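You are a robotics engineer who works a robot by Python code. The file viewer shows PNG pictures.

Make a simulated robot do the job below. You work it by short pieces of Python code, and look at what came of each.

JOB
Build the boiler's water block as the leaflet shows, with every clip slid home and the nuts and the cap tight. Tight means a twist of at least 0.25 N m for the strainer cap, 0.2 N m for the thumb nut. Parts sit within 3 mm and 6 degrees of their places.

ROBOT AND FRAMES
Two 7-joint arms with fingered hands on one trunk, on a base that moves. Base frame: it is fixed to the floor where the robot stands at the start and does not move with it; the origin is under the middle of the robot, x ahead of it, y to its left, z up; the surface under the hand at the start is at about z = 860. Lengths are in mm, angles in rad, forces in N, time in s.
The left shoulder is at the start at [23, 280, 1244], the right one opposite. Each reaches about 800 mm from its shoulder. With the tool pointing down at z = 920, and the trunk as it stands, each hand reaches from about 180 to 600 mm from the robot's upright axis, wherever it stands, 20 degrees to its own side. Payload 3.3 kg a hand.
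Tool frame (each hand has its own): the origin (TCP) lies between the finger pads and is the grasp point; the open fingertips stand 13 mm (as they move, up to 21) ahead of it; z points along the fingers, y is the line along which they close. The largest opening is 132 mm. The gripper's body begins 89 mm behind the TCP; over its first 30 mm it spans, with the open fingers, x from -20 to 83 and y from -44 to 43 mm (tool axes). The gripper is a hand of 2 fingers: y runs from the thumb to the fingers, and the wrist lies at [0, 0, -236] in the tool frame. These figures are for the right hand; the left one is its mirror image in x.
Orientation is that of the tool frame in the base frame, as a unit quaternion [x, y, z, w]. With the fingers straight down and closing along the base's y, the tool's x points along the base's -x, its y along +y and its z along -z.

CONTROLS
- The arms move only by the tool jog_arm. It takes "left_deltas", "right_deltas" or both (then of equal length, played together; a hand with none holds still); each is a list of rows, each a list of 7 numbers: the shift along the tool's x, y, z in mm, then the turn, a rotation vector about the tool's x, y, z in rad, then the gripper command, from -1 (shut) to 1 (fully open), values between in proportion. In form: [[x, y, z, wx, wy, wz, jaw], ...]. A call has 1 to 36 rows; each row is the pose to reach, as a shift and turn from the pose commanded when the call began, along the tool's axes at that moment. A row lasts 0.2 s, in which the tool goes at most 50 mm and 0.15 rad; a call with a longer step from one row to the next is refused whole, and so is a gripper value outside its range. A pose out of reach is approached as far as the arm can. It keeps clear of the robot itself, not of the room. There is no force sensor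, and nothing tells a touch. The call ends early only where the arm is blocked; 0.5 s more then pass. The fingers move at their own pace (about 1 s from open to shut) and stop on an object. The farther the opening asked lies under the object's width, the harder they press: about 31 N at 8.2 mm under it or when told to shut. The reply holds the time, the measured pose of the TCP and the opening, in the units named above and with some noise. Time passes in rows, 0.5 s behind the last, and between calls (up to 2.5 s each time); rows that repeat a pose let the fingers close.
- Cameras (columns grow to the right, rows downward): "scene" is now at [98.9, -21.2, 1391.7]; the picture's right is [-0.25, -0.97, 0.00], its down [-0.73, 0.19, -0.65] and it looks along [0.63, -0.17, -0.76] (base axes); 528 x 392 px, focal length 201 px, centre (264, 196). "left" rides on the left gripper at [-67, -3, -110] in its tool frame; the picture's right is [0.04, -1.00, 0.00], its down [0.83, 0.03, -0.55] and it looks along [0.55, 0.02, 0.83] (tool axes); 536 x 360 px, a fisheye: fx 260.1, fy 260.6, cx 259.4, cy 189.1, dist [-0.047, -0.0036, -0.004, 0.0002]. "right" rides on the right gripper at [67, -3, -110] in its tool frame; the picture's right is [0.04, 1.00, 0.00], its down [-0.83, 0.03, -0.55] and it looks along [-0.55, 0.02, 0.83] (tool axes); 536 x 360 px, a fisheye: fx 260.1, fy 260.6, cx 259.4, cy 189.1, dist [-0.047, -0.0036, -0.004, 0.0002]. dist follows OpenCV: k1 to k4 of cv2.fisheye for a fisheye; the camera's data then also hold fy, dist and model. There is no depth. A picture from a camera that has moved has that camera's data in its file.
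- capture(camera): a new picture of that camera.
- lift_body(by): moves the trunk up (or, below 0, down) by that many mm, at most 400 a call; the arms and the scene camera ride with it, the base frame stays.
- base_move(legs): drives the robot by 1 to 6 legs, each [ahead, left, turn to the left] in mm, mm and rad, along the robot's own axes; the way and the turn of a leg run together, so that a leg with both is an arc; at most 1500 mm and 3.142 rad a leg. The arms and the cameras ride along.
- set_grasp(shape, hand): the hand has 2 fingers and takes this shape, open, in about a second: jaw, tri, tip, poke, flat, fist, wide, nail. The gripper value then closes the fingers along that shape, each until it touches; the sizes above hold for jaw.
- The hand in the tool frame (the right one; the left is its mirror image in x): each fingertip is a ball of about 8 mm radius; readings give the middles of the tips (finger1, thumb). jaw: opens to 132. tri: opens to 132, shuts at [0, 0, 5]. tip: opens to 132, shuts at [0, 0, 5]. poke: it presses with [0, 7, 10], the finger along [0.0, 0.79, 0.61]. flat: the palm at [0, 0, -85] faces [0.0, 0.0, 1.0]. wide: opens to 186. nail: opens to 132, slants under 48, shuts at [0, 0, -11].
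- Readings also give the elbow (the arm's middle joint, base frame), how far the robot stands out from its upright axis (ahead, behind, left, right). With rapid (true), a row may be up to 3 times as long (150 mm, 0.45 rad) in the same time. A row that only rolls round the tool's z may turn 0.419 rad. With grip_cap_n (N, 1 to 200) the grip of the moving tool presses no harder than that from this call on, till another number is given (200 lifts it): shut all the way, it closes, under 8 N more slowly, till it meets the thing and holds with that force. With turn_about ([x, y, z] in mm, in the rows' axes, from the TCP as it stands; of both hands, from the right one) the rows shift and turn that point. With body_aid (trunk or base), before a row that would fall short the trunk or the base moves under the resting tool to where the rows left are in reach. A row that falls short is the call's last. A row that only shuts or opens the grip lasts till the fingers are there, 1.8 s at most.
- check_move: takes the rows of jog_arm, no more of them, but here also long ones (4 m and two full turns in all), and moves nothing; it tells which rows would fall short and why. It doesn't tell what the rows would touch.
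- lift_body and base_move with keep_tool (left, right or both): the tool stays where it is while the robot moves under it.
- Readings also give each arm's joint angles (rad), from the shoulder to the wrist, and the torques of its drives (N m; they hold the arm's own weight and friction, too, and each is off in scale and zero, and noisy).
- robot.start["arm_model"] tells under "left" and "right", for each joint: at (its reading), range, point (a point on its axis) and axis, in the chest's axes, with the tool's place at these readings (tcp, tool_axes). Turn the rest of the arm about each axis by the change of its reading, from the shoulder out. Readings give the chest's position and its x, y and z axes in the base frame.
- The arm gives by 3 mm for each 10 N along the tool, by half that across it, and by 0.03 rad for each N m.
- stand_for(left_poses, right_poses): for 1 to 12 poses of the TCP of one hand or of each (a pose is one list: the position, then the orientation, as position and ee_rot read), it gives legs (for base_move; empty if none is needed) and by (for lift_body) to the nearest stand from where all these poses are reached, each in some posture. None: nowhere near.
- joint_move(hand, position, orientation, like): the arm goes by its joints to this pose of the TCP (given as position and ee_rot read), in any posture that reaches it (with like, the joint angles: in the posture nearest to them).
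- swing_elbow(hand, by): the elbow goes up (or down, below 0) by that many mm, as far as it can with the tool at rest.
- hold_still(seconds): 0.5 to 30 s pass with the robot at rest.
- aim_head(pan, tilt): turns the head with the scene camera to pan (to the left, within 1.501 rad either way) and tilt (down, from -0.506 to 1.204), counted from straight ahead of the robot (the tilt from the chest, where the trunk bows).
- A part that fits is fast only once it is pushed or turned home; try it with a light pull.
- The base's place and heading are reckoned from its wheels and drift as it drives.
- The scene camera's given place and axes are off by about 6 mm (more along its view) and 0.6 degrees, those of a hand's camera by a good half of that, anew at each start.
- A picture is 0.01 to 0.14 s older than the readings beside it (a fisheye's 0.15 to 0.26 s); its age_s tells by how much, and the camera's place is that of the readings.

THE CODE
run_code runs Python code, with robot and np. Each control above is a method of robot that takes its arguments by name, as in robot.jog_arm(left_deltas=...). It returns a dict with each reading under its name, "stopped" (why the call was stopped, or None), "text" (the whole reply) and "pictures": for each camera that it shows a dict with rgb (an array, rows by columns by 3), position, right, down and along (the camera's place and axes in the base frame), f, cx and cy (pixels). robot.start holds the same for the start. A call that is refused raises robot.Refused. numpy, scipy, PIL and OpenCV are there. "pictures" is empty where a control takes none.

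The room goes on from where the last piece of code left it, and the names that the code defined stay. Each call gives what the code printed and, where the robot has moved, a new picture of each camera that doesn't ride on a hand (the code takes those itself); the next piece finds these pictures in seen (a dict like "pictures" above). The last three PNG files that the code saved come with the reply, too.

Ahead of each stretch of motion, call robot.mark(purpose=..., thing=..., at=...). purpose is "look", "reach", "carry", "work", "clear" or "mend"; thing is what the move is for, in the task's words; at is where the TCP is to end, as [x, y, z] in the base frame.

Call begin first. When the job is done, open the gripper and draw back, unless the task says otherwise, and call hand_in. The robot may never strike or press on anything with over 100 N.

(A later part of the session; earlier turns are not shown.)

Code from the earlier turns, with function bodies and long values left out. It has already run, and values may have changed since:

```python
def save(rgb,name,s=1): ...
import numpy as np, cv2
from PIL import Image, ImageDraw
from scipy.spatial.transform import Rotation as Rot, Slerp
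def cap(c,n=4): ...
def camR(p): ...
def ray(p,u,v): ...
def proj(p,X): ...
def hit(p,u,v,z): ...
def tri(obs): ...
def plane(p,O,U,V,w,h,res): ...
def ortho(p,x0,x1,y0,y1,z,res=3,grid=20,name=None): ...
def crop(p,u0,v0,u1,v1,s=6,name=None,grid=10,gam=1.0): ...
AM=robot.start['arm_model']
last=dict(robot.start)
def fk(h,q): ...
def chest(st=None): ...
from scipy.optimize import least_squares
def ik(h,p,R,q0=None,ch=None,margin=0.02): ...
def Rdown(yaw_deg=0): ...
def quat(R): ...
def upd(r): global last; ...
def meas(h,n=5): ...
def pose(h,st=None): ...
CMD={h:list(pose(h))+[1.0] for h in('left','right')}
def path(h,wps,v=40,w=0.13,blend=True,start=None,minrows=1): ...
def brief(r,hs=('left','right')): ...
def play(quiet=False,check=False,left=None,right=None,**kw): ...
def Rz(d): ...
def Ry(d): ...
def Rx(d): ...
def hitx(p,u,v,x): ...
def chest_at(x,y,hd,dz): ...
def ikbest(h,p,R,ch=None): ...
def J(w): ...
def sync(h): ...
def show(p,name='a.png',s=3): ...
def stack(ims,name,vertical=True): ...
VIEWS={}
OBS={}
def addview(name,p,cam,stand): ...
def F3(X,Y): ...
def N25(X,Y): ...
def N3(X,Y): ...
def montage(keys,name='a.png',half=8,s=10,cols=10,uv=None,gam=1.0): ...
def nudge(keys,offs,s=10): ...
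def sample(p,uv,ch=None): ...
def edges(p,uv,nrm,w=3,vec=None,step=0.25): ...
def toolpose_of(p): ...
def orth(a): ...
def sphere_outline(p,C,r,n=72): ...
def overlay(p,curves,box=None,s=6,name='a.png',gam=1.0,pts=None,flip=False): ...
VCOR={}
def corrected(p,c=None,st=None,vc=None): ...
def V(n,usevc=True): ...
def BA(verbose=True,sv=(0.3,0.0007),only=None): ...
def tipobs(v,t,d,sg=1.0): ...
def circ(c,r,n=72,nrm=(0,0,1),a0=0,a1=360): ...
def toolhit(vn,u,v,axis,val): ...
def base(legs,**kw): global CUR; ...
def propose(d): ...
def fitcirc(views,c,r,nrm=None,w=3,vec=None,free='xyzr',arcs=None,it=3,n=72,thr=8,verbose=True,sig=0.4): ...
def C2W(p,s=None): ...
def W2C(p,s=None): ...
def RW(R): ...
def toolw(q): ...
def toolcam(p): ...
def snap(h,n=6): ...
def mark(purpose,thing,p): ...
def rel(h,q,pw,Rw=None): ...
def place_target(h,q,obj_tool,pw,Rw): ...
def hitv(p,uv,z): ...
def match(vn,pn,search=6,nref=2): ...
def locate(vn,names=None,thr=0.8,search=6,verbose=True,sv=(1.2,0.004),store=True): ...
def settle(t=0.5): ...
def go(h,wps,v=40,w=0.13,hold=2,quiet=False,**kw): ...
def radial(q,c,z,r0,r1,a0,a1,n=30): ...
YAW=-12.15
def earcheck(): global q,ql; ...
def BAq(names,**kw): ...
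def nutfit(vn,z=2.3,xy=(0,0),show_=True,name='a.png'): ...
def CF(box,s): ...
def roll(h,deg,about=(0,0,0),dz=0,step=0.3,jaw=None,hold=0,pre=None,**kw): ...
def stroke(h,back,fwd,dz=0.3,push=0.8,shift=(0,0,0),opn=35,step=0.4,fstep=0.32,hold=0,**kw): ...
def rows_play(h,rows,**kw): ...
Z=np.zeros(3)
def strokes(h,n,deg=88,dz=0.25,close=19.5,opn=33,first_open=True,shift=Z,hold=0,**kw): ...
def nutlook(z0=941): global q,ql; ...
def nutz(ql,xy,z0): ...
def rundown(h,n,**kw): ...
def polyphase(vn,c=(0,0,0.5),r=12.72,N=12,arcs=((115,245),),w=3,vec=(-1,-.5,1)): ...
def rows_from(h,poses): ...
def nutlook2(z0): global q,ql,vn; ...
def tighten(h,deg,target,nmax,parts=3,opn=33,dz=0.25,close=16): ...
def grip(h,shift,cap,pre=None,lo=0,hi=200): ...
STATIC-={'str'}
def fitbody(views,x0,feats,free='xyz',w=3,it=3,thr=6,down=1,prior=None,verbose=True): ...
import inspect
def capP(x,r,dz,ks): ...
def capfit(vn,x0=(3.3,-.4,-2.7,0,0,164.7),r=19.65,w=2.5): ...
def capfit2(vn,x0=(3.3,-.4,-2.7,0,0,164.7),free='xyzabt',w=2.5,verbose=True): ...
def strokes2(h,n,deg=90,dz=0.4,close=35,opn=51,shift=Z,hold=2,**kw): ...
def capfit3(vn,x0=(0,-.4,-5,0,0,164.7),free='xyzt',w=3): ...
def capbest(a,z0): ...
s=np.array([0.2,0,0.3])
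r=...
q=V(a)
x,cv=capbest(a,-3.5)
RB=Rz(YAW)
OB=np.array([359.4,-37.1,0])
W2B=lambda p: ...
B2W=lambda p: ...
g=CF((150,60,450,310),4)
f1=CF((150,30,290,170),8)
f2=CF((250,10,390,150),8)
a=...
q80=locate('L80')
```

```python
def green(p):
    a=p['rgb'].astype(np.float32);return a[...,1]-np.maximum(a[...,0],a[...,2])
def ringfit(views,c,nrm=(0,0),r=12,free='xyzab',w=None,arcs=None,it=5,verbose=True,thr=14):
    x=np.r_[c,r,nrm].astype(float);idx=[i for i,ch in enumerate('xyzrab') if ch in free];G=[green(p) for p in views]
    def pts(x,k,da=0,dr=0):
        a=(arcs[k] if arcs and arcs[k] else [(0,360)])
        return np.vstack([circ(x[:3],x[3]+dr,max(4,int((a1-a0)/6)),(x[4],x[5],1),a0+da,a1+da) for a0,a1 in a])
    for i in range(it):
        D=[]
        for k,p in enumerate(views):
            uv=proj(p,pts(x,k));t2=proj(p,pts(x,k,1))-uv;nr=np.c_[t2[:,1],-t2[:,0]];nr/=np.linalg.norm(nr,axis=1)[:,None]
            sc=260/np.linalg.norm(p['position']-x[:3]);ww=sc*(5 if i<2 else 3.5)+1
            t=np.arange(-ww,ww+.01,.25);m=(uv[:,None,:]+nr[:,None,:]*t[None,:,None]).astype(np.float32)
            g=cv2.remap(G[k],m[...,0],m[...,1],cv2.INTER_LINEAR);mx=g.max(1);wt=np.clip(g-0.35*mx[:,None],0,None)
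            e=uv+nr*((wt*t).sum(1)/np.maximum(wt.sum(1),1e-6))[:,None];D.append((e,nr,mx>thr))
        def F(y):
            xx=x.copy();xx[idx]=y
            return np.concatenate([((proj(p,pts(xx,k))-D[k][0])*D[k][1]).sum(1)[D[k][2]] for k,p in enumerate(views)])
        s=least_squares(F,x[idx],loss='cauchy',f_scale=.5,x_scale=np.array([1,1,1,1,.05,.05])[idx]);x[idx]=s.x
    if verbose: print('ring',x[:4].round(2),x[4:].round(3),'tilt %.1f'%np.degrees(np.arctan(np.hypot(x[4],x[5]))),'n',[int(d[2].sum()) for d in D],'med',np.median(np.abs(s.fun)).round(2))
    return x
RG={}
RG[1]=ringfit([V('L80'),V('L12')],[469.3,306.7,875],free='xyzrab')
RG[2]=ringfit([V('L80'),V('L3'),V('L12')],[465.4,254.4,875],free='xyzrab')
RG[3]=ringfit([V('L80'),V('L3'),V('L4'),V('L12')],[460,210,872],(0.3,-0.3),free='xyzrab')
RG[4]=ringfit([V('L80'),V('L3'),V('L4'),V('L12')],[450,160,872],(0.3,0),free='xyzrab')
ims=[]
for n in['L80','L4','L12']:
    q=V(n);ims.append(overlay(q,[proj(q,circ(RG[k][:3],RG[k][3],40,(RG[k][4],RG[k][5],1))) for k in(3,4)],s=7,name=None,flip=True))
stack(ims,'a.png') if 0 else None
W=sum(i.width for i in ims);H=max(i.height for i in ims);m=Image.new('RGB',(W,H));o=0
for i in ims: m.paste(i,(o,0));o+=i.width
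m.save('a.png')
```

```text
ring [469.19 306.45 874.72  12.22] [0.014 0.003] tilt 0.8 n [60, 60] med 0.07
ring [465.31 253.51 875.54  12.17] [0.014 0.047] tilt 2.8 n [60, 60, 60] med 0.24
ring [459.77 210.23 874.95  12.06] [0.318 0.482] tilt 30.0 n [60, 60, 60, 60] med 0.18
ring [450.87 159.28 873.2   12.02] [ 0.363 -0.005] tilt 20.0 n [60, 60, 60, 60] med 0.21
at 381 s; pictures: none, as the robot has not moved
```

```python
SK={k:B2W([0.2,-55.4-55.5*(k-1),925]) for k in(1,2,3,4)}
print(SK);print(last['text'][-1500:])
def Rtilt(yaw,nrm):
    n=np.array([nrm[0],nrm[1],1.]);n/=np.linalg.norm(n);ax=np.cross([0,0,1],n);s=np.linalg.norm(ax)
    return (Rot.from_rotvec(ax/s*np.arcsin(s)).as_matrix() if s>1e-9 else np.eye(3))@Rdown(yaw)
print(AM['left']['range'],last['left_joint angles'])
def ikL(p,R,ch,margin=0.08):
    best=None
    for q7 in(-1.5,0,1.5):
        q=np.array(last['left_joint angles']);q[6]=q7
        s,e=ik('left',p,R,q,ch,margin=margin)
        if best is None or e<best[1]-0.1: best=(s,e)
        if e<0.5: break
    return best
T=[(RG[1][:3]+[0,0,5],Rdown(168)),(RG[3][:3]+[0,0,5],Rtilt(236.6,RG[3][4:])),(RG[4][:3]+[0,0,5],Rtilt(180,RG[4][4:])),(SK[1]+[0,0,15],Rdown(168)),(SK[4]+[0,0,15],Rdown(168)),(SK[4]+[0,0,50],Rdown(168))]
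import time;t0=time.time()
for hd in(-0.4,-0.6,-0.8,-1.0):
  th=hd-np.radians(YAW);need=90*(abs(np.cos(th))+abs(np.sin(th)))+25
  for y in(50,0,-50,-100,-150):
    x=211+0.203*y-need/0.98
    ch=chest_at(x,y,hd,0);print(hd,round(x),y,[round(ikL(p,R,ch)[1]) for p,R in T])
print(time.time()-t0)
```

```text
{1: array([347.935, -91.301, 925.   ]), 2: array([ 336.254, -145.558,  925.   ]), 3: array([ 324.573, -199.815,  925.   ]), 4: array([ 312.892, -254.072,  925.   ])}
t: 380.9
left_position: [443.8, 263.7, 999.5]
left_ee_rot: [0.995, -0.102, -0.001, 0.0]
left_width: 42.7
left_shape: jaw
left_fingertips: [[0.0, 30.5, 5.4], [0.0, -31.1, 5.3]]
left_joint angles: [2.058, 0.506, -1.957, 2.039, -1.257, 0.297, 1.297]
left_joint torques: [12.24, -0.68, 5.84, -0.63, -0.11, -0.04, 0.08]
left_elbow: [360.1, 444.1, 1355.9]
right_position: [360.9, -35.7, 936.8]
right_ee_rot: [-0.469, 0.883, 0.001, 0.002]
right_width: 36.3
right_shape: jaw
right_fingertips: [[0.9, 24.8, 5.4], [-0.4, -25.4, 3.6]]
right_joint angles: [1.866, 0.054, -1.869, 2.112, -1.185, 0.091, 1.056]
right_joint torques: [10.28, 2.13, 6.03, 0.19, 0.65, 0.43, 0.74]
right_elbow: [395.4, -222.0, 1313.9]
right joints allow a turn about the tool's z of: [1.92, -4.189]
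trunk travel left (down, up): [-525.0, 236.0]
robot x, y, heading: [93.0, 50.7, -0.004]
stands out: [388.0, 304.0, 466.0, 340.0]
chest position: [103.0, 48.3, 1244.0]
chest axes: [[0.9998, -0.002, -0.0189], [0.002, 1.0, -0.0006], [0.0189, 0.0006, 0.9998]]
head pan, tilt: [-0.255, 0.855]
[[-1.15192, 2.96706], [-0.40143, 2.56563], [-2.56563, 2.56563], [0.03491, 2.51327], [-1.46608, 1.46608], [-2.00713, 2.00713], [-3.00197, 3.00197]] [2.058, 0.506, -1.957, 2.039, -1.257, 0.297, 1.297]
-0.4 88 50 [0, 0, 0, 0, 88, 87]
-0.4 78 0 [0, 0, 0, 0, 59, 58]
-0.4 68 -50 [0, 0, 0, 0, 31, 30]
-0.4 58 -100 [0, 0, 0, 0, 3, 2]
-0.4 48 -150 [0, 0, 0, 0, 0, 0]
-0.6 76 50 [0, 0, 0, 0, 50, 49]
-0.6 66 0 [0, 0, 0, 0, 22, 21]
-0.6 56 -50 [0, 0, 0, 0, 0, 0]
-0.6 45 -100 [0, 0, 0, 0, 0, 0]
-0.6 35 -150 [0, 0, 3, 19, 0, 0]
-0.8 68 50 [9, 0, 0, 0, 12, 11]
-0.8 58 0 [0, 0, 0, 0, 0, 0]
-0.8 48 -50 [0, 0, 0, 2, 0, 0]
-0.8 38 -100 [0, 0, 0, 29, 0, 0]
-0.8 28 -150 [0, 0, 0, 51, 0, 0]
-1.0 66 50 [10, 0, 0, 0, 0, 0]
-1.0 56 0 [0, 0, 0, 7, 0, 0]
-1.0 45 -50 [0, 0, 0, 36, 0, 0]
-1.0 35 -100 [0, 0, 0, 63, 0, 0]
-1.0 25 -150 [0, 0, 0, 84, 0, 4]
54.75699186325073
at 381 s; pictures: none, as the robot has not moved
```

```python
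park=np.array([473,-229,1030.])
mark('clear','strainer cap',park)
p,R,_=CMD['right']
s=[[p,R,J(52)]]+path('right',[(p+[0,0,40],R,J(52)),(W2C([400,-100,1010]),RW(Rdown(42)),J(52)),(park,Rdown(22),J(52))],start=[p,R,J(52)])
play(right=s+[s[-1]]*2)
a=snap('right');q=locate(a);show(q,'a.png')
b=snap('scene');crop(V(b),190,200,400,330,s=7,grid=0).save('b.png')
```

```text
t=384.6 stopped=None
 right p=[ 472.4 -229.8 1032.8] err=[-0.6 -0.8  2.8] rot_err=[-0.004 -0.001  0.003] w=52.5 q=[ 2.2   0.61 -2.1   1.91 -1.26  0.41  0.84]
pic-reading [ 0.2  0.  -0.2]
R100
R100 corr [ 0.2 -0.1 -0.1] [-1.  -0.6 -1.4] g1:0.1 trayNL:0.1
S101
at 385 s; pictures: scene, a.png, b.png
```

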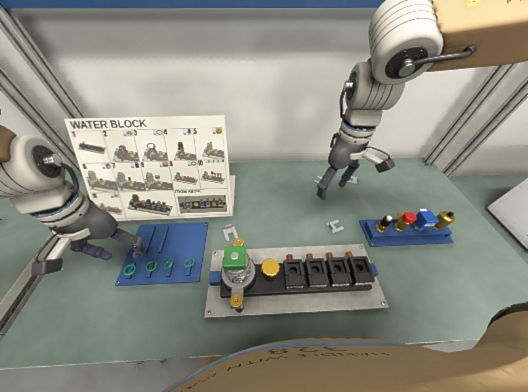

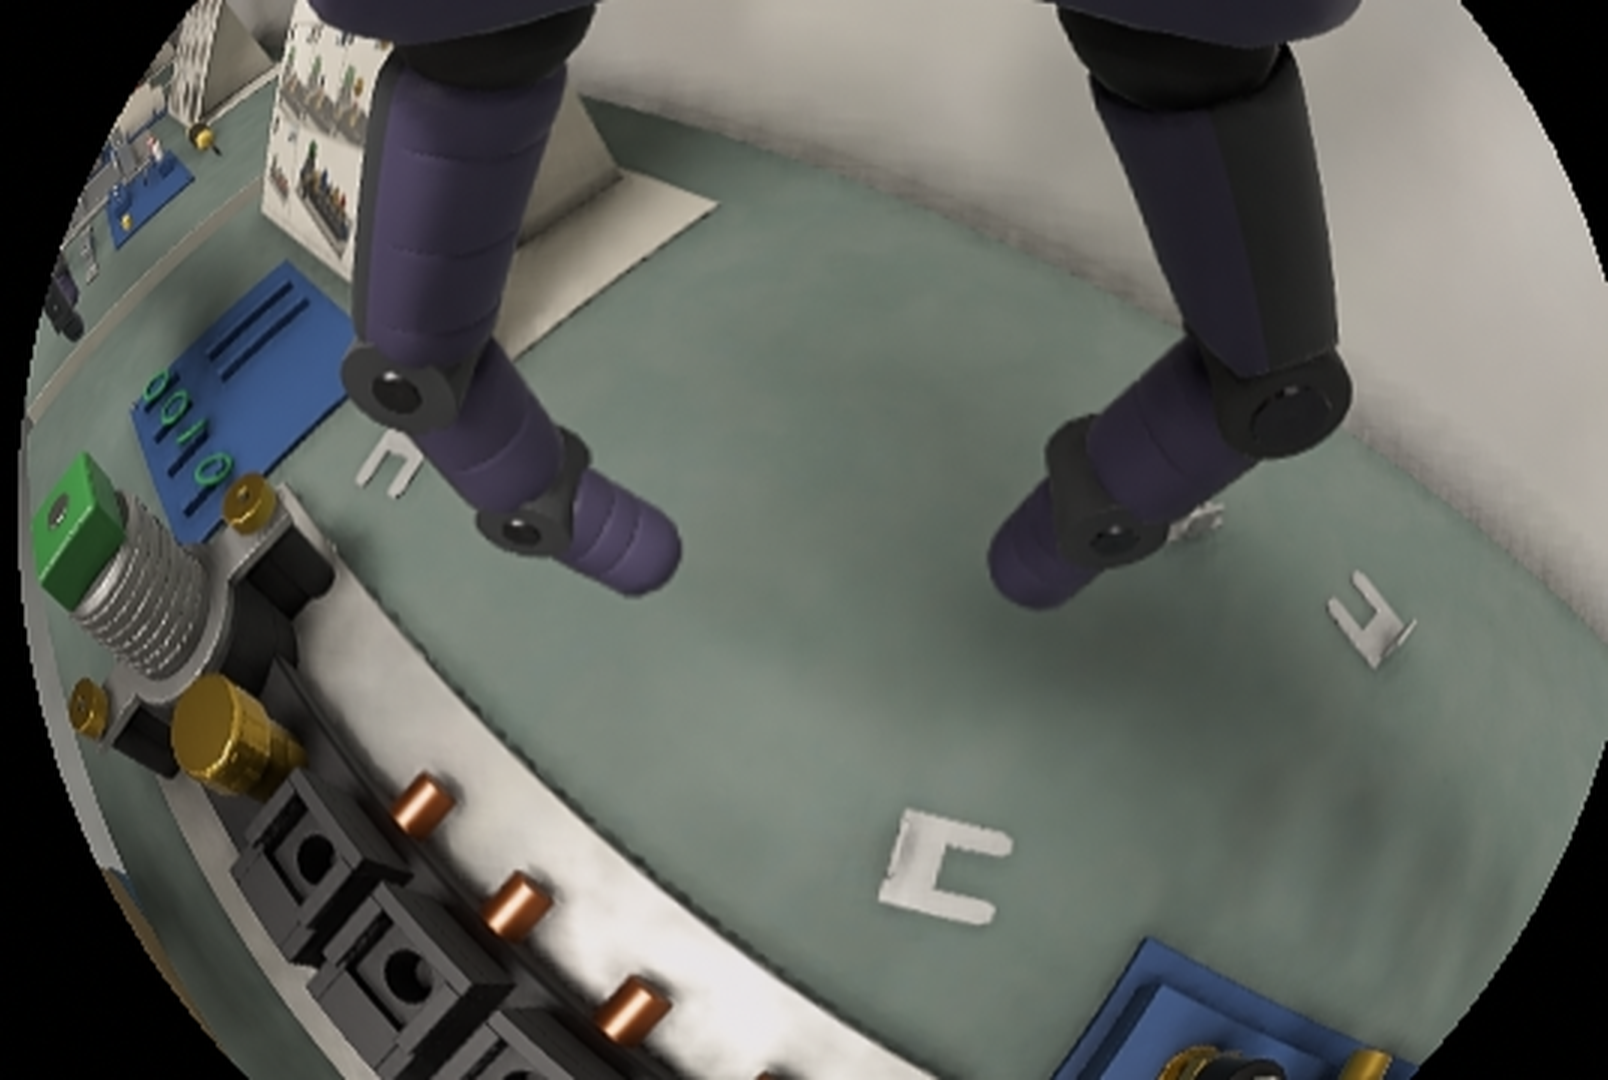

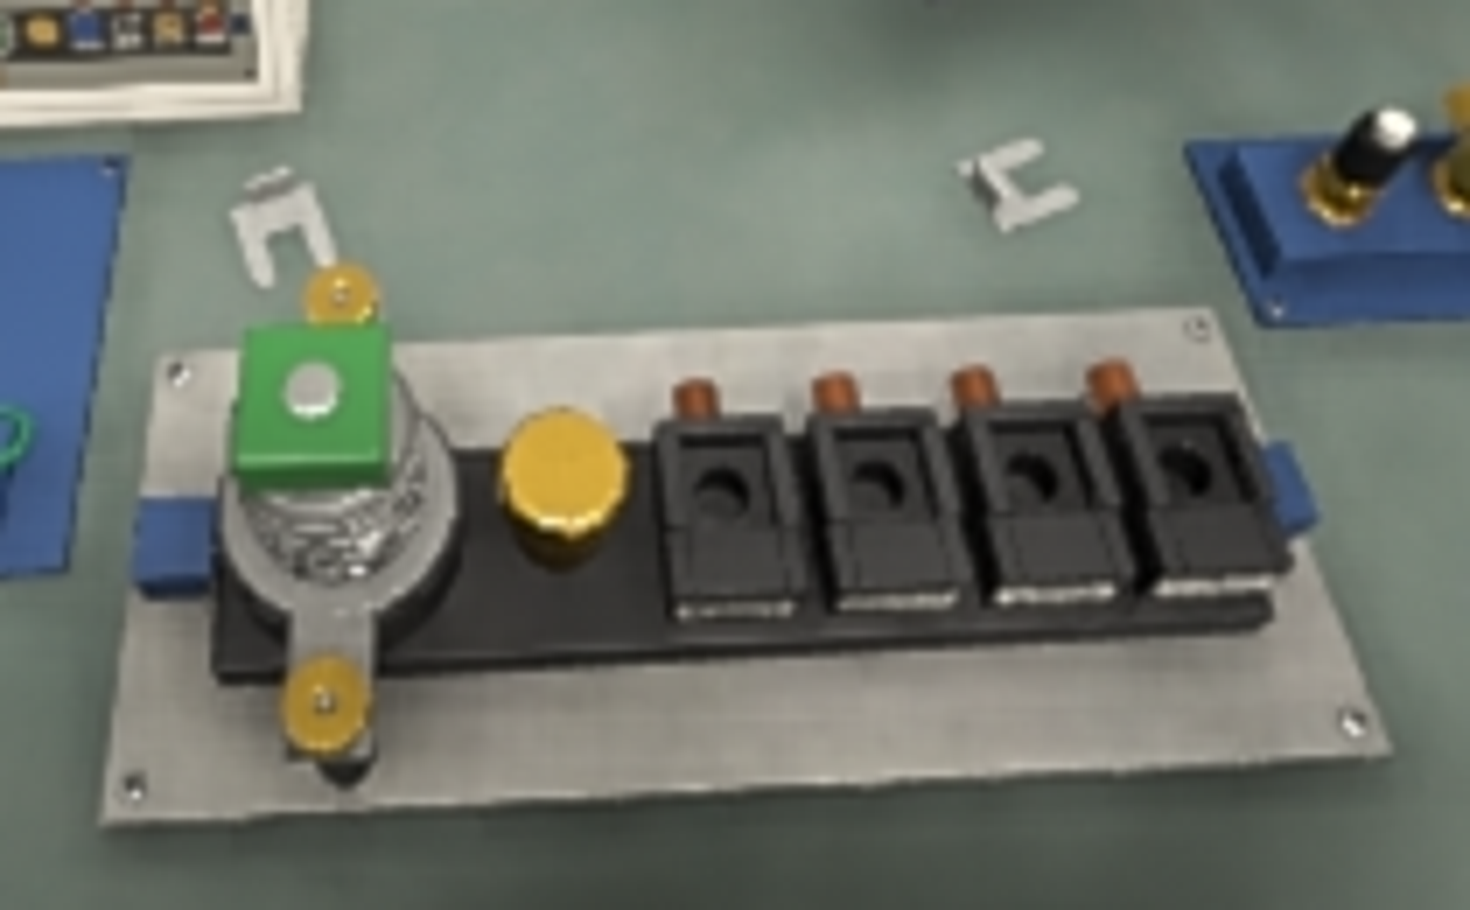

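```python
c=RG[1][:3]
mark('reach','green O-ring',W2C([c[0],c[1],880]))
go('left',[(W2C([c[0]-3,c[1]-4,935]),RW(Rdown(168)),J(41)),(W2C([c[0],c[1],900]),RW(Rdown(168)),J(40))],v=30,hold=3)
a=snap('left');q=locate(a);print(toolw(q)[0])
x=ringfit([q],c,free='xyz',r=12.15)
x=ringfit([q],c,free='xy',r=12.15)
show(q,'a.png')
```

```text
t=386.9 stopped=None
 left p=[467.7 304.  898.2] err=[-2.5 -1.5 -1.8] rot_err=[ 0.002 -0.     0.005] w=39.6 q=[ 1.83  0.56 -2.12  1.87 -1.12  0.07  1.06]
pic-reading [ 0.2 -0.6  0.3]
L102
L102 corr [ 0.  -0.4 -0.1] [-1.  -0.   1.3] g1:0.0 scrFL:0.1
[466.797 304.19  898.293]
ring [468.62 306.65 876.35  12.15] [0. 0.] tilt 0.0 n [60] med 0.1
ring [469.37 306.48 874.72  12.15] [0. 0.] tilt 0.0 n [60] med 0.21
at 387 s; pictures: scene, a.png
```

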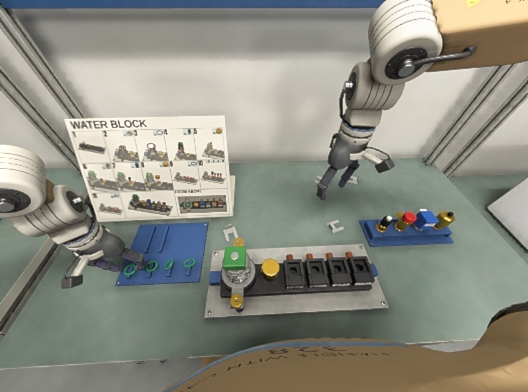

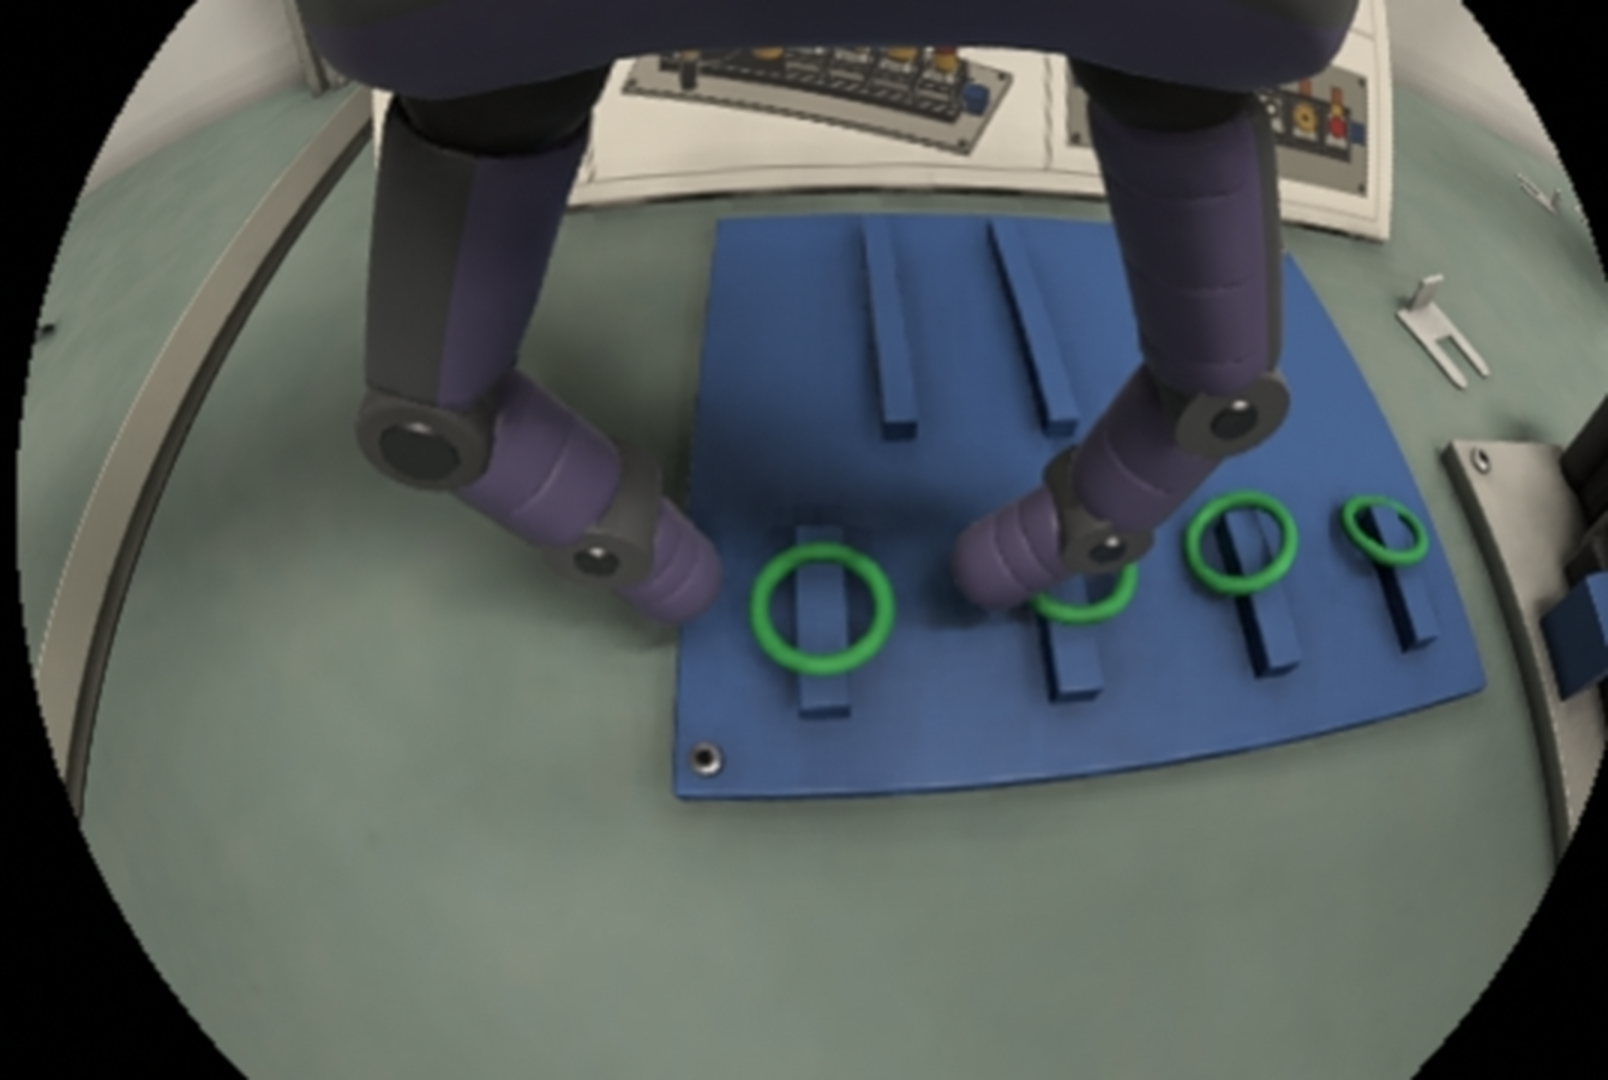

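```python
p,R=rel('left',q,[469.1,306.5,880.4],Rdown(168))
go('left',[(p+[0,0,9],R,J(36)),(p,R,J(36))],v=9,hold=2)
a=snap('left');qt=toolcam(VIEWS[a]);x=ringfit([qt],[0,0,5],free='xyz',r=12.1,arcs=[[(-60,60),(120,240)]]);print(toolw(V(a))[0],last['left_fingertips'])
overlay(qt,[proj(qt,circ(x[:3],12.1,40))],box=(180,110,340,220),s=8,name='a.png',flip=True);
```

```text
t=388.4 stopped=None
 left p=[470.  304.9 880.7] err=[-2.5 -2.9 -1.4] rot_err=[ 0.003 -0.     0.011] w=35.5 q=[ 1.78  0.56 -2.13  1.83 -1.09  0.04  1.03]
pic-reading [ 1.3 -0.6  0.2]
L103
ring [-1.01 -0.15  3.51 12.1 ] [0. 0.] tilt 0.0 n [40] med 0.08
[469.573 305.515 880.799] [[0.1, 26.3, 6.5], [-0.1, -27.2, 3.8]]
at 388 s; pictures: scene, a.png
```

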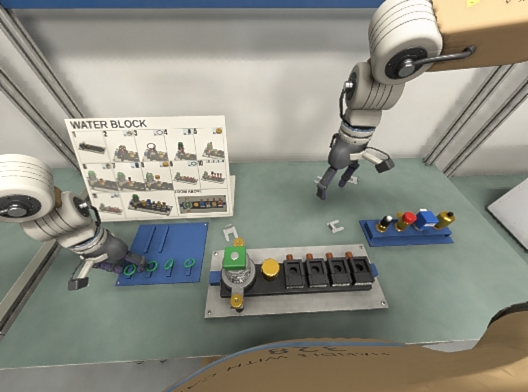

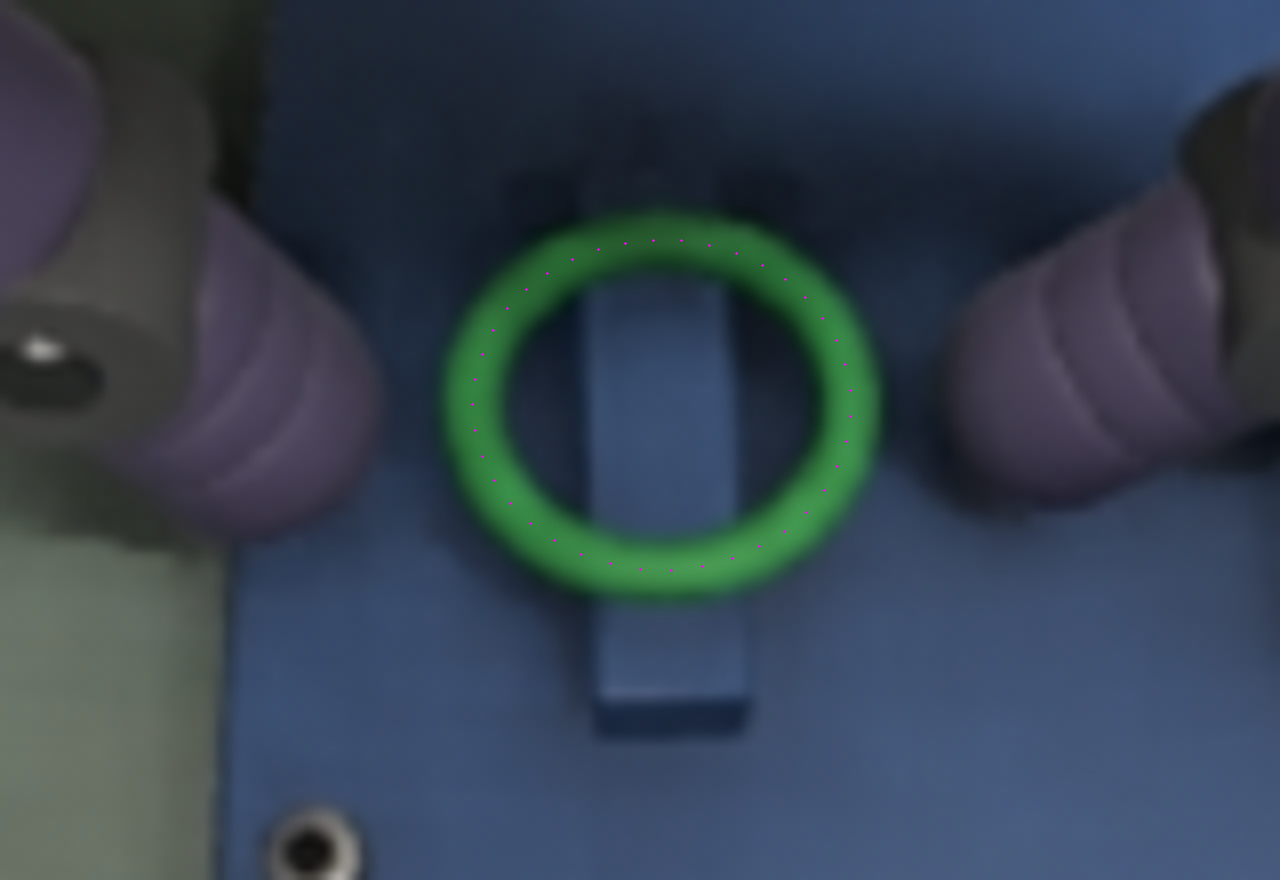

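```python
pg=grip('left',[-0.3,0,0],3,lo=20,hi=31)
a=snap('left');qt=toolcam(VIEWS[a]);x=ringfit([qt],[0,0,5],free='xyz',r=12.1,arcs=[[(-60,60),(120,240)]])
STATIC.discard('g1')
mark('carry','green O-ring',[SK[1][0],SK[1][1],940])
go('left',[(pg+[0,0,20],None,-1)],v=10,hold=2)
a=snap('left');qt=toolcam(VIEWS[a]);x=ringfit([qt],x[:3],free='xyzab',r=12.1,arcs=[[(-75,75),(105,255)]])
overlay(qt,[proj(qt,circ(x[:3],12.1,40,(x[4],x[5],1)))],box=(180,110,340,220),s=8,name='a.png',flip=True);
```

```text
t=389.6 stopped=None
 left p=[470.1 305.  880.8] err=[-2.2 -2.9 -1.3] rot_err=[ 0.003 -0.     0.011] w=25.0 q=[ 1.78  0.56 -2.13  1.83 -1.09  0.04  1.03]
[[-0.1, 19.8, 5.2], [0.2, -22.1, 5.1]]
pic-reading [ 1.2 -0.6  0.2]
L104
ring [-1.37 -1.33  3.3  12.1 ] [0. 0.] tilt 0.0 n [40] med 0.1
t=390.9 stopped=None
 left p=[471.3 307.8 901.2] err=[-1.  -0.1 -0.9] rot_err=[0.001 0.    0.   ] w=24.8 q=[ 1.83  0.57 -2.11  1.86 -1.13  0.08  1.04]
pic-reading [ 1.1 -0.7 -0.2]
L105
ring [-0.75 -1.15  4.63 12.1 ] [0.014 0.029] tilt 1.8 n [50] med 0.1
at 391 s; pictures: scene, a.png
```

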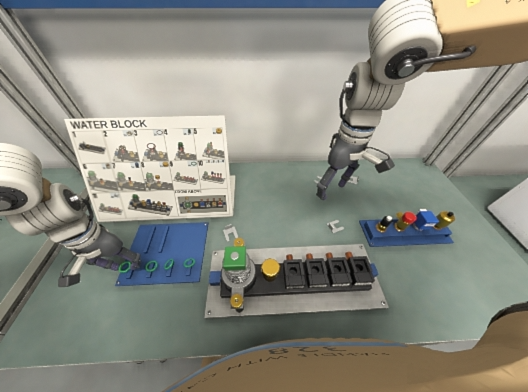

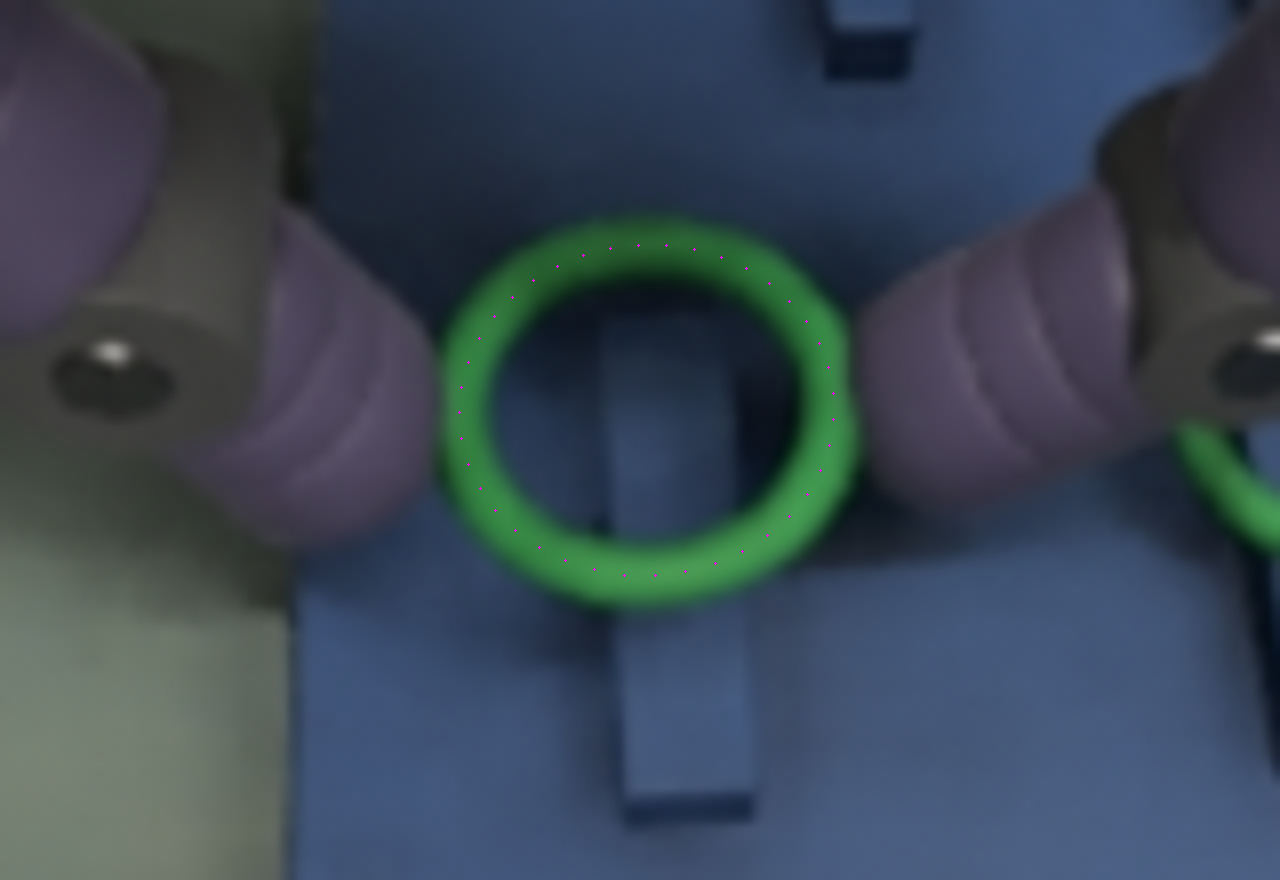

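```python
go('left',[(CMD['left'][0]+[-20,-15,70],RW(Rdown(180)),-1),(np.array([372,242,1040.]),Rdown(202),-1)],hold=0)
r=base([[-0.7,-139.3,-0.596]])
print(r['text'][:200])
a=snap('left');show(V(a),'a.png');b=snap('right');show(V(b),'b.png');c=snap('scene')
```

```text
t=392.9 stopped=None
 left p=[ 370.   240.4 1038.4] err=[-2.  -1.6 -1.6] rot_err=[0.002 0.    0.005] w=24.7 q=[ 2.19  0.5  -1.82  2.36 -1.23  0.4   2.25]
t 395.0 stopped None base [50.5, -86.8, -0.596] stand 2 L [389.5, -81.5, 1037.4] R [211.6, -527.0, 1032.0] chest [58.4, -89.5, 1243.0]
t: 395.0
left_position: [389.5, -81.5, 1037.4]
left_ee_rot: [0.995, -0.104, 0.001, 0.0]
left_width: 24.7
left_shape: jaw
left_fingertips: [[-0.1, 19.8, 5.2], [0.2, -22.1, 5.1]]
left_joint angles: [2.1
pic-reading [ 1.3 -0.7  0.1]
L106
pic-reading [ 0.1 -0.8 -0.5]
R107
S108
at 395 s; pictures: scene, a.png, b.png
```

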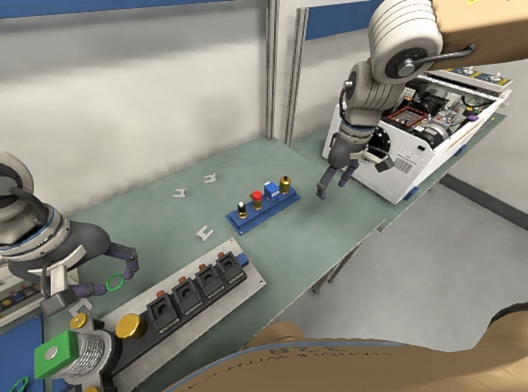

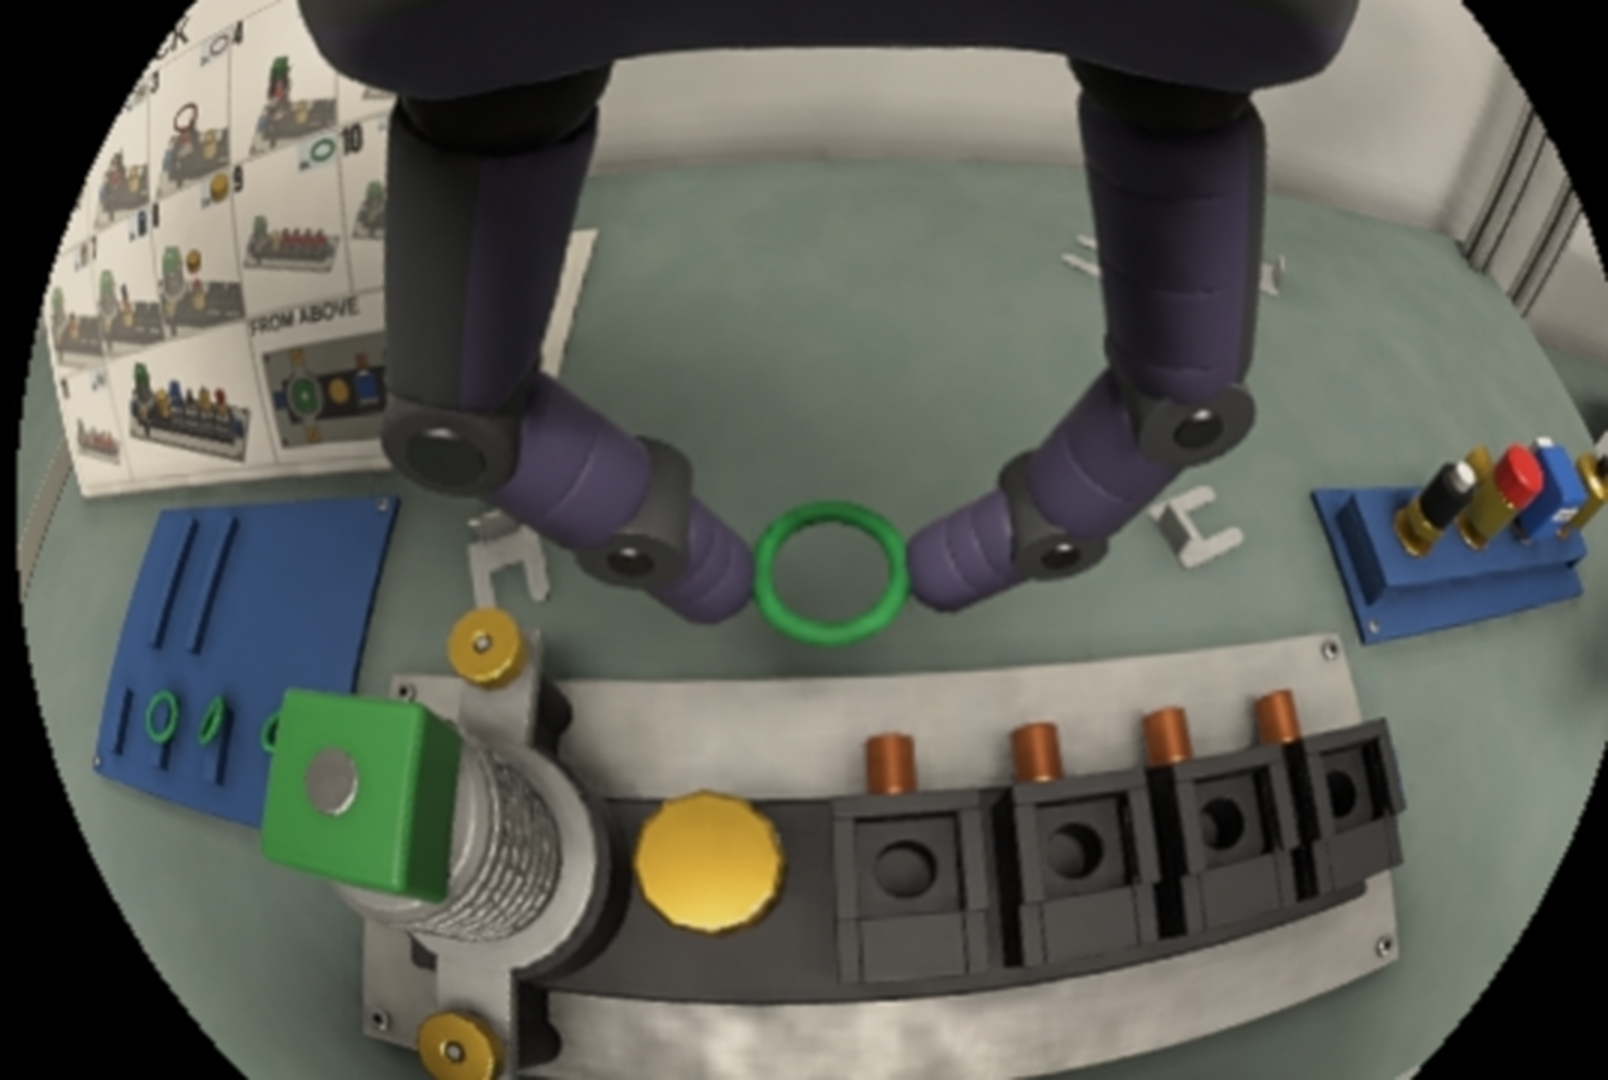

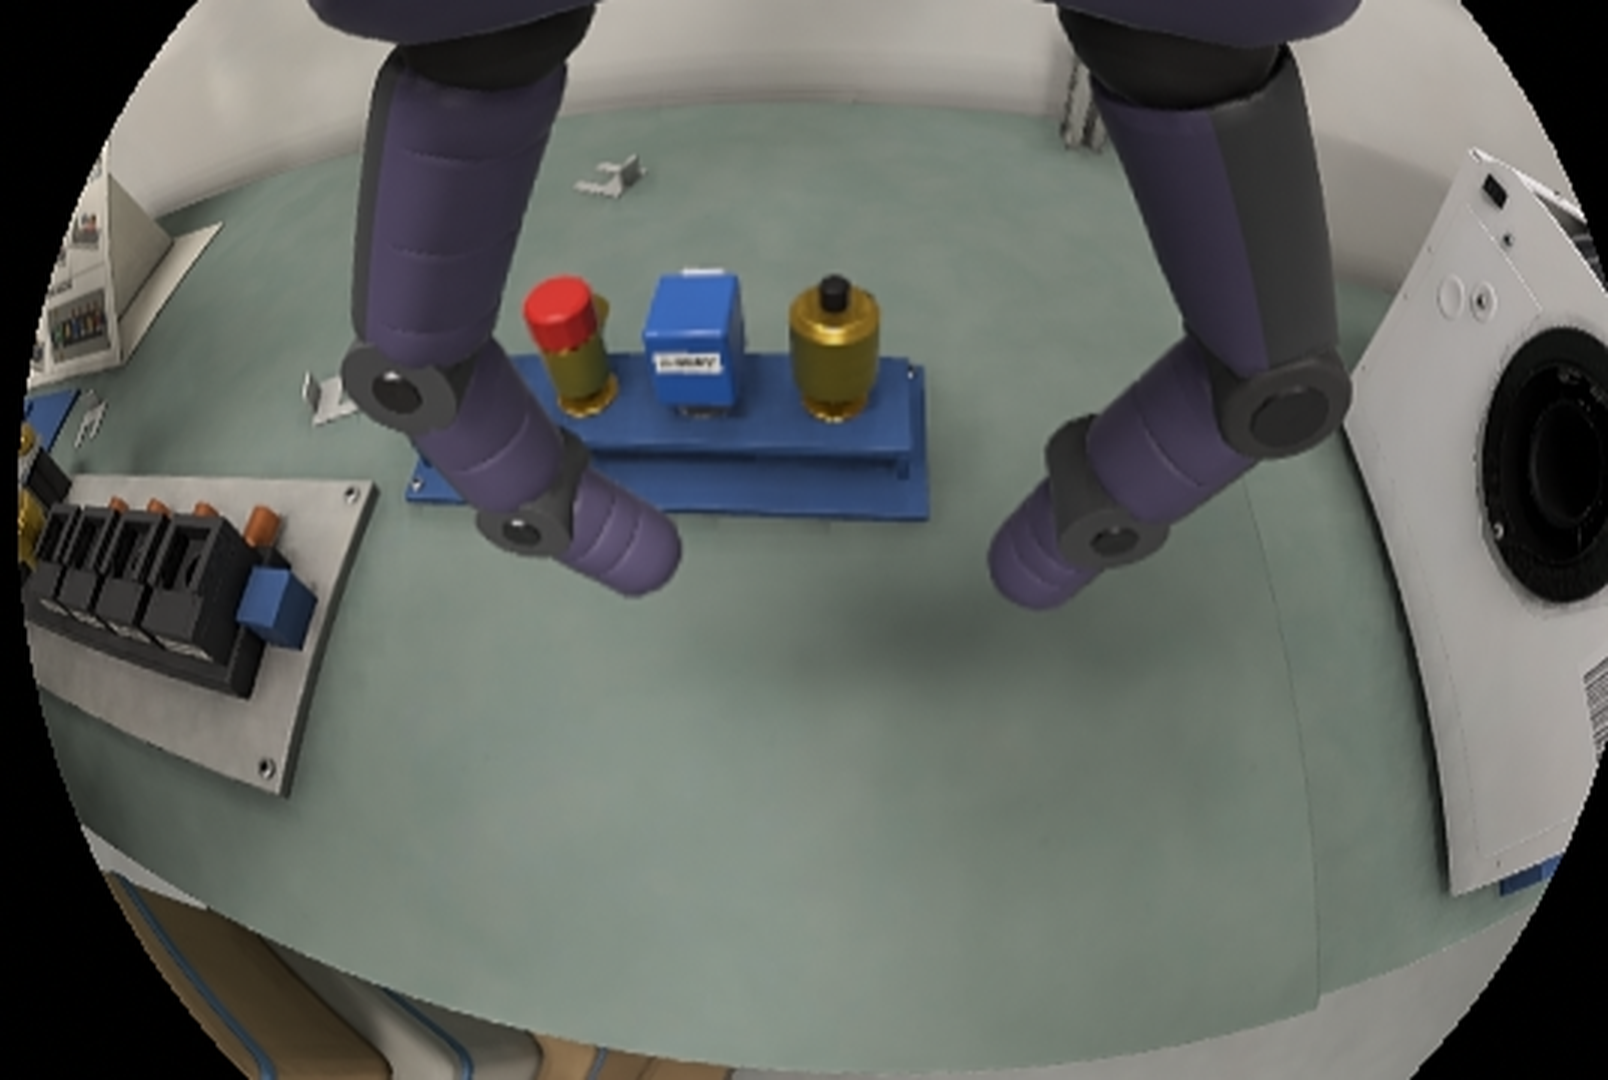

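```python
for n,c in dict(scrFL=(407,692),scrNL=(379,1019),scrFR=(1330,651),scrNR=(1384,946),studF=(483,643),studN=(454,1051),trayFR=(384,504),trayNL=(98,763),rackFL=(1373,626)).items(): OBS[('L106',n)]=F3(*c)
for n,c in dict(scrFR=(351,493),scrNR=(266,768),rackFL=(417,484)).items(): OBS[('R107',n)]=F3(*c)
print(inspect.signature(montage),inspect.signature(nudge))
BAq('scrFL scrNL scrFR scrNR studF studN rackFL brass')
crop(V('L106'),50,15,275,135,s=7,grid=0,gam=0.6).rotate(180).save('a.png')
```

```text
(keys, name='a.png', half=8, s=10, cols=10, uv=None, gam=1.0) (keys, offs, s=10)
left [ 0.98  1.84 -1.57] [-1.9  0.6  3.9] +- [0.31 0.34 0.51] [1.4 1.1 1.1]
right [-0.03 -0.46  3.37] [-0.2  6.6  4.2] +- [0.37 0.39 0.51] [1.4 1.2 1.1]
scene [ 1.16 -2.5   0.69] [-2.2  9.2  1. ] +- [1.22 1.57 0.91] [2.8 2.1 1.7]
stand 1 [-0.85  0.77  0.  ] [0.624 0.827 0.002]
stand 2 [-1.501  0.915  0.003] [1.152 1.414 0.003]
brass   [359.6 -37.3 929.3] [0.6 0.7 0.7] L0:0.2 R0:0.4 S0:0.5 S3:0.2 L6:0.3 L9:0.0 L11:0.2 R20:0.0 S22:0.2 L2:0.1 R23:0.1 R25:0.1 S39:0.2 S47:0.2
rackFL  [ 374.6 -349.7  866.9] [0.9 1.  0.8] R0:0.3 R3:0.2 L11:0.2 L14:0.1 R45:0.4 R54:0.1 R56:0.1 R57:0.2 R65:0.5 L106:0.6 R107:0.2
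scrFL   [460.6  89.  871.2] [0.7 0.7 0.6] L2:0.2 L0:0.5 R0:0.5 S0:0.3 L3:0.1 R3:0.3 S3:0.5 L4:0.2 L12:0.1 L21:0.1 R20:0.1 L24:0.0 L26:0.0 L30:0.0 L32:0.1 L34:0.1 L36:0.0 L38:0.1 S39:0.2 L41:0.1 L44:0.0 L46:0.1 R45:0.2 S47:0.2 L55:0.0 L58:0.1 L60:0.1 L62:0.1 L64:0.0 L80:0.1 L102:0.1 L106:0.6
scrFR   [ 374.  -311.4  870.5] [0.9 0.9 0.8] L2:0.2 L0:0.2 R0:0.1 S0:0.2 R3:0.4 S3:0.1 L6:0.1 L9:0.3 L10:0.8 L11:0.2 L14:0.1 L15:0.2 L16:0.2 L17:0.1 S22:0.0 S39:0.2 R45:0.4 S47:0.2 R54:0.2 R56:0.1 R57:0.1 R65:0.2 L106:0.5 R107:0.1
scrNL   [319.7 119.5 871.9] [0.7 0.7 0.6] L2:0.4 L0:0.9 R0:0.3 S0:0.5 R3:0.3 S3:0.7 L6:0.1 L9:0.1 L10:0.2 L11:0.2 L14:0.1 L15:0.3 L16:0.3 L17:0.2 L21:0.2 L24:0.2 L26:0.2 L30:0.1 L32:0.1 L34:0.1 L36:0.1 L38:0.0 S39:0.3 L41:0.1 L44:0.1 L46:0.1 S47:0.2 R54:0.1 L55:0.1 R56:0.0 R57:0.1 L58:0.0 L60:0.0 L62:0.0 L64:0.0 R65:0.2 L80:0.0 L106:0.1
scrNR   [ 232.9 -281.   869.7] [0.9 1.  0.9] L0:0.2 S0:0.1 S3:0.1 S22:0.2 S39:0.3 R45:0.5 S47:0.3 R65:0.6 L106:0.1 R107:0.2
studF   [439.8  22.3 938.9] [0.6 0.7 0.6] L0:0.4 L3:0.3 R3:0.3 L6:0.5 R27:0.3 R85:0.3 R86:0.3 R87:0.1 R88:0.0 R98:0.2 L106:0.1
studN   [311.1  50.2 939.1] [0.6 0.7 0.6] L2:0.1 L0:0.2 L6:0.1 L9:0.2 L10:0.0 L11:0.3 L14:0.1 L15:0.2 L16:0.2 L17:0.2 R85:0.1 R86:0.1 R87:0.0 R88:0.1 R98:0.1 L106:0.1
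at 395 s; pictures: a.png
```

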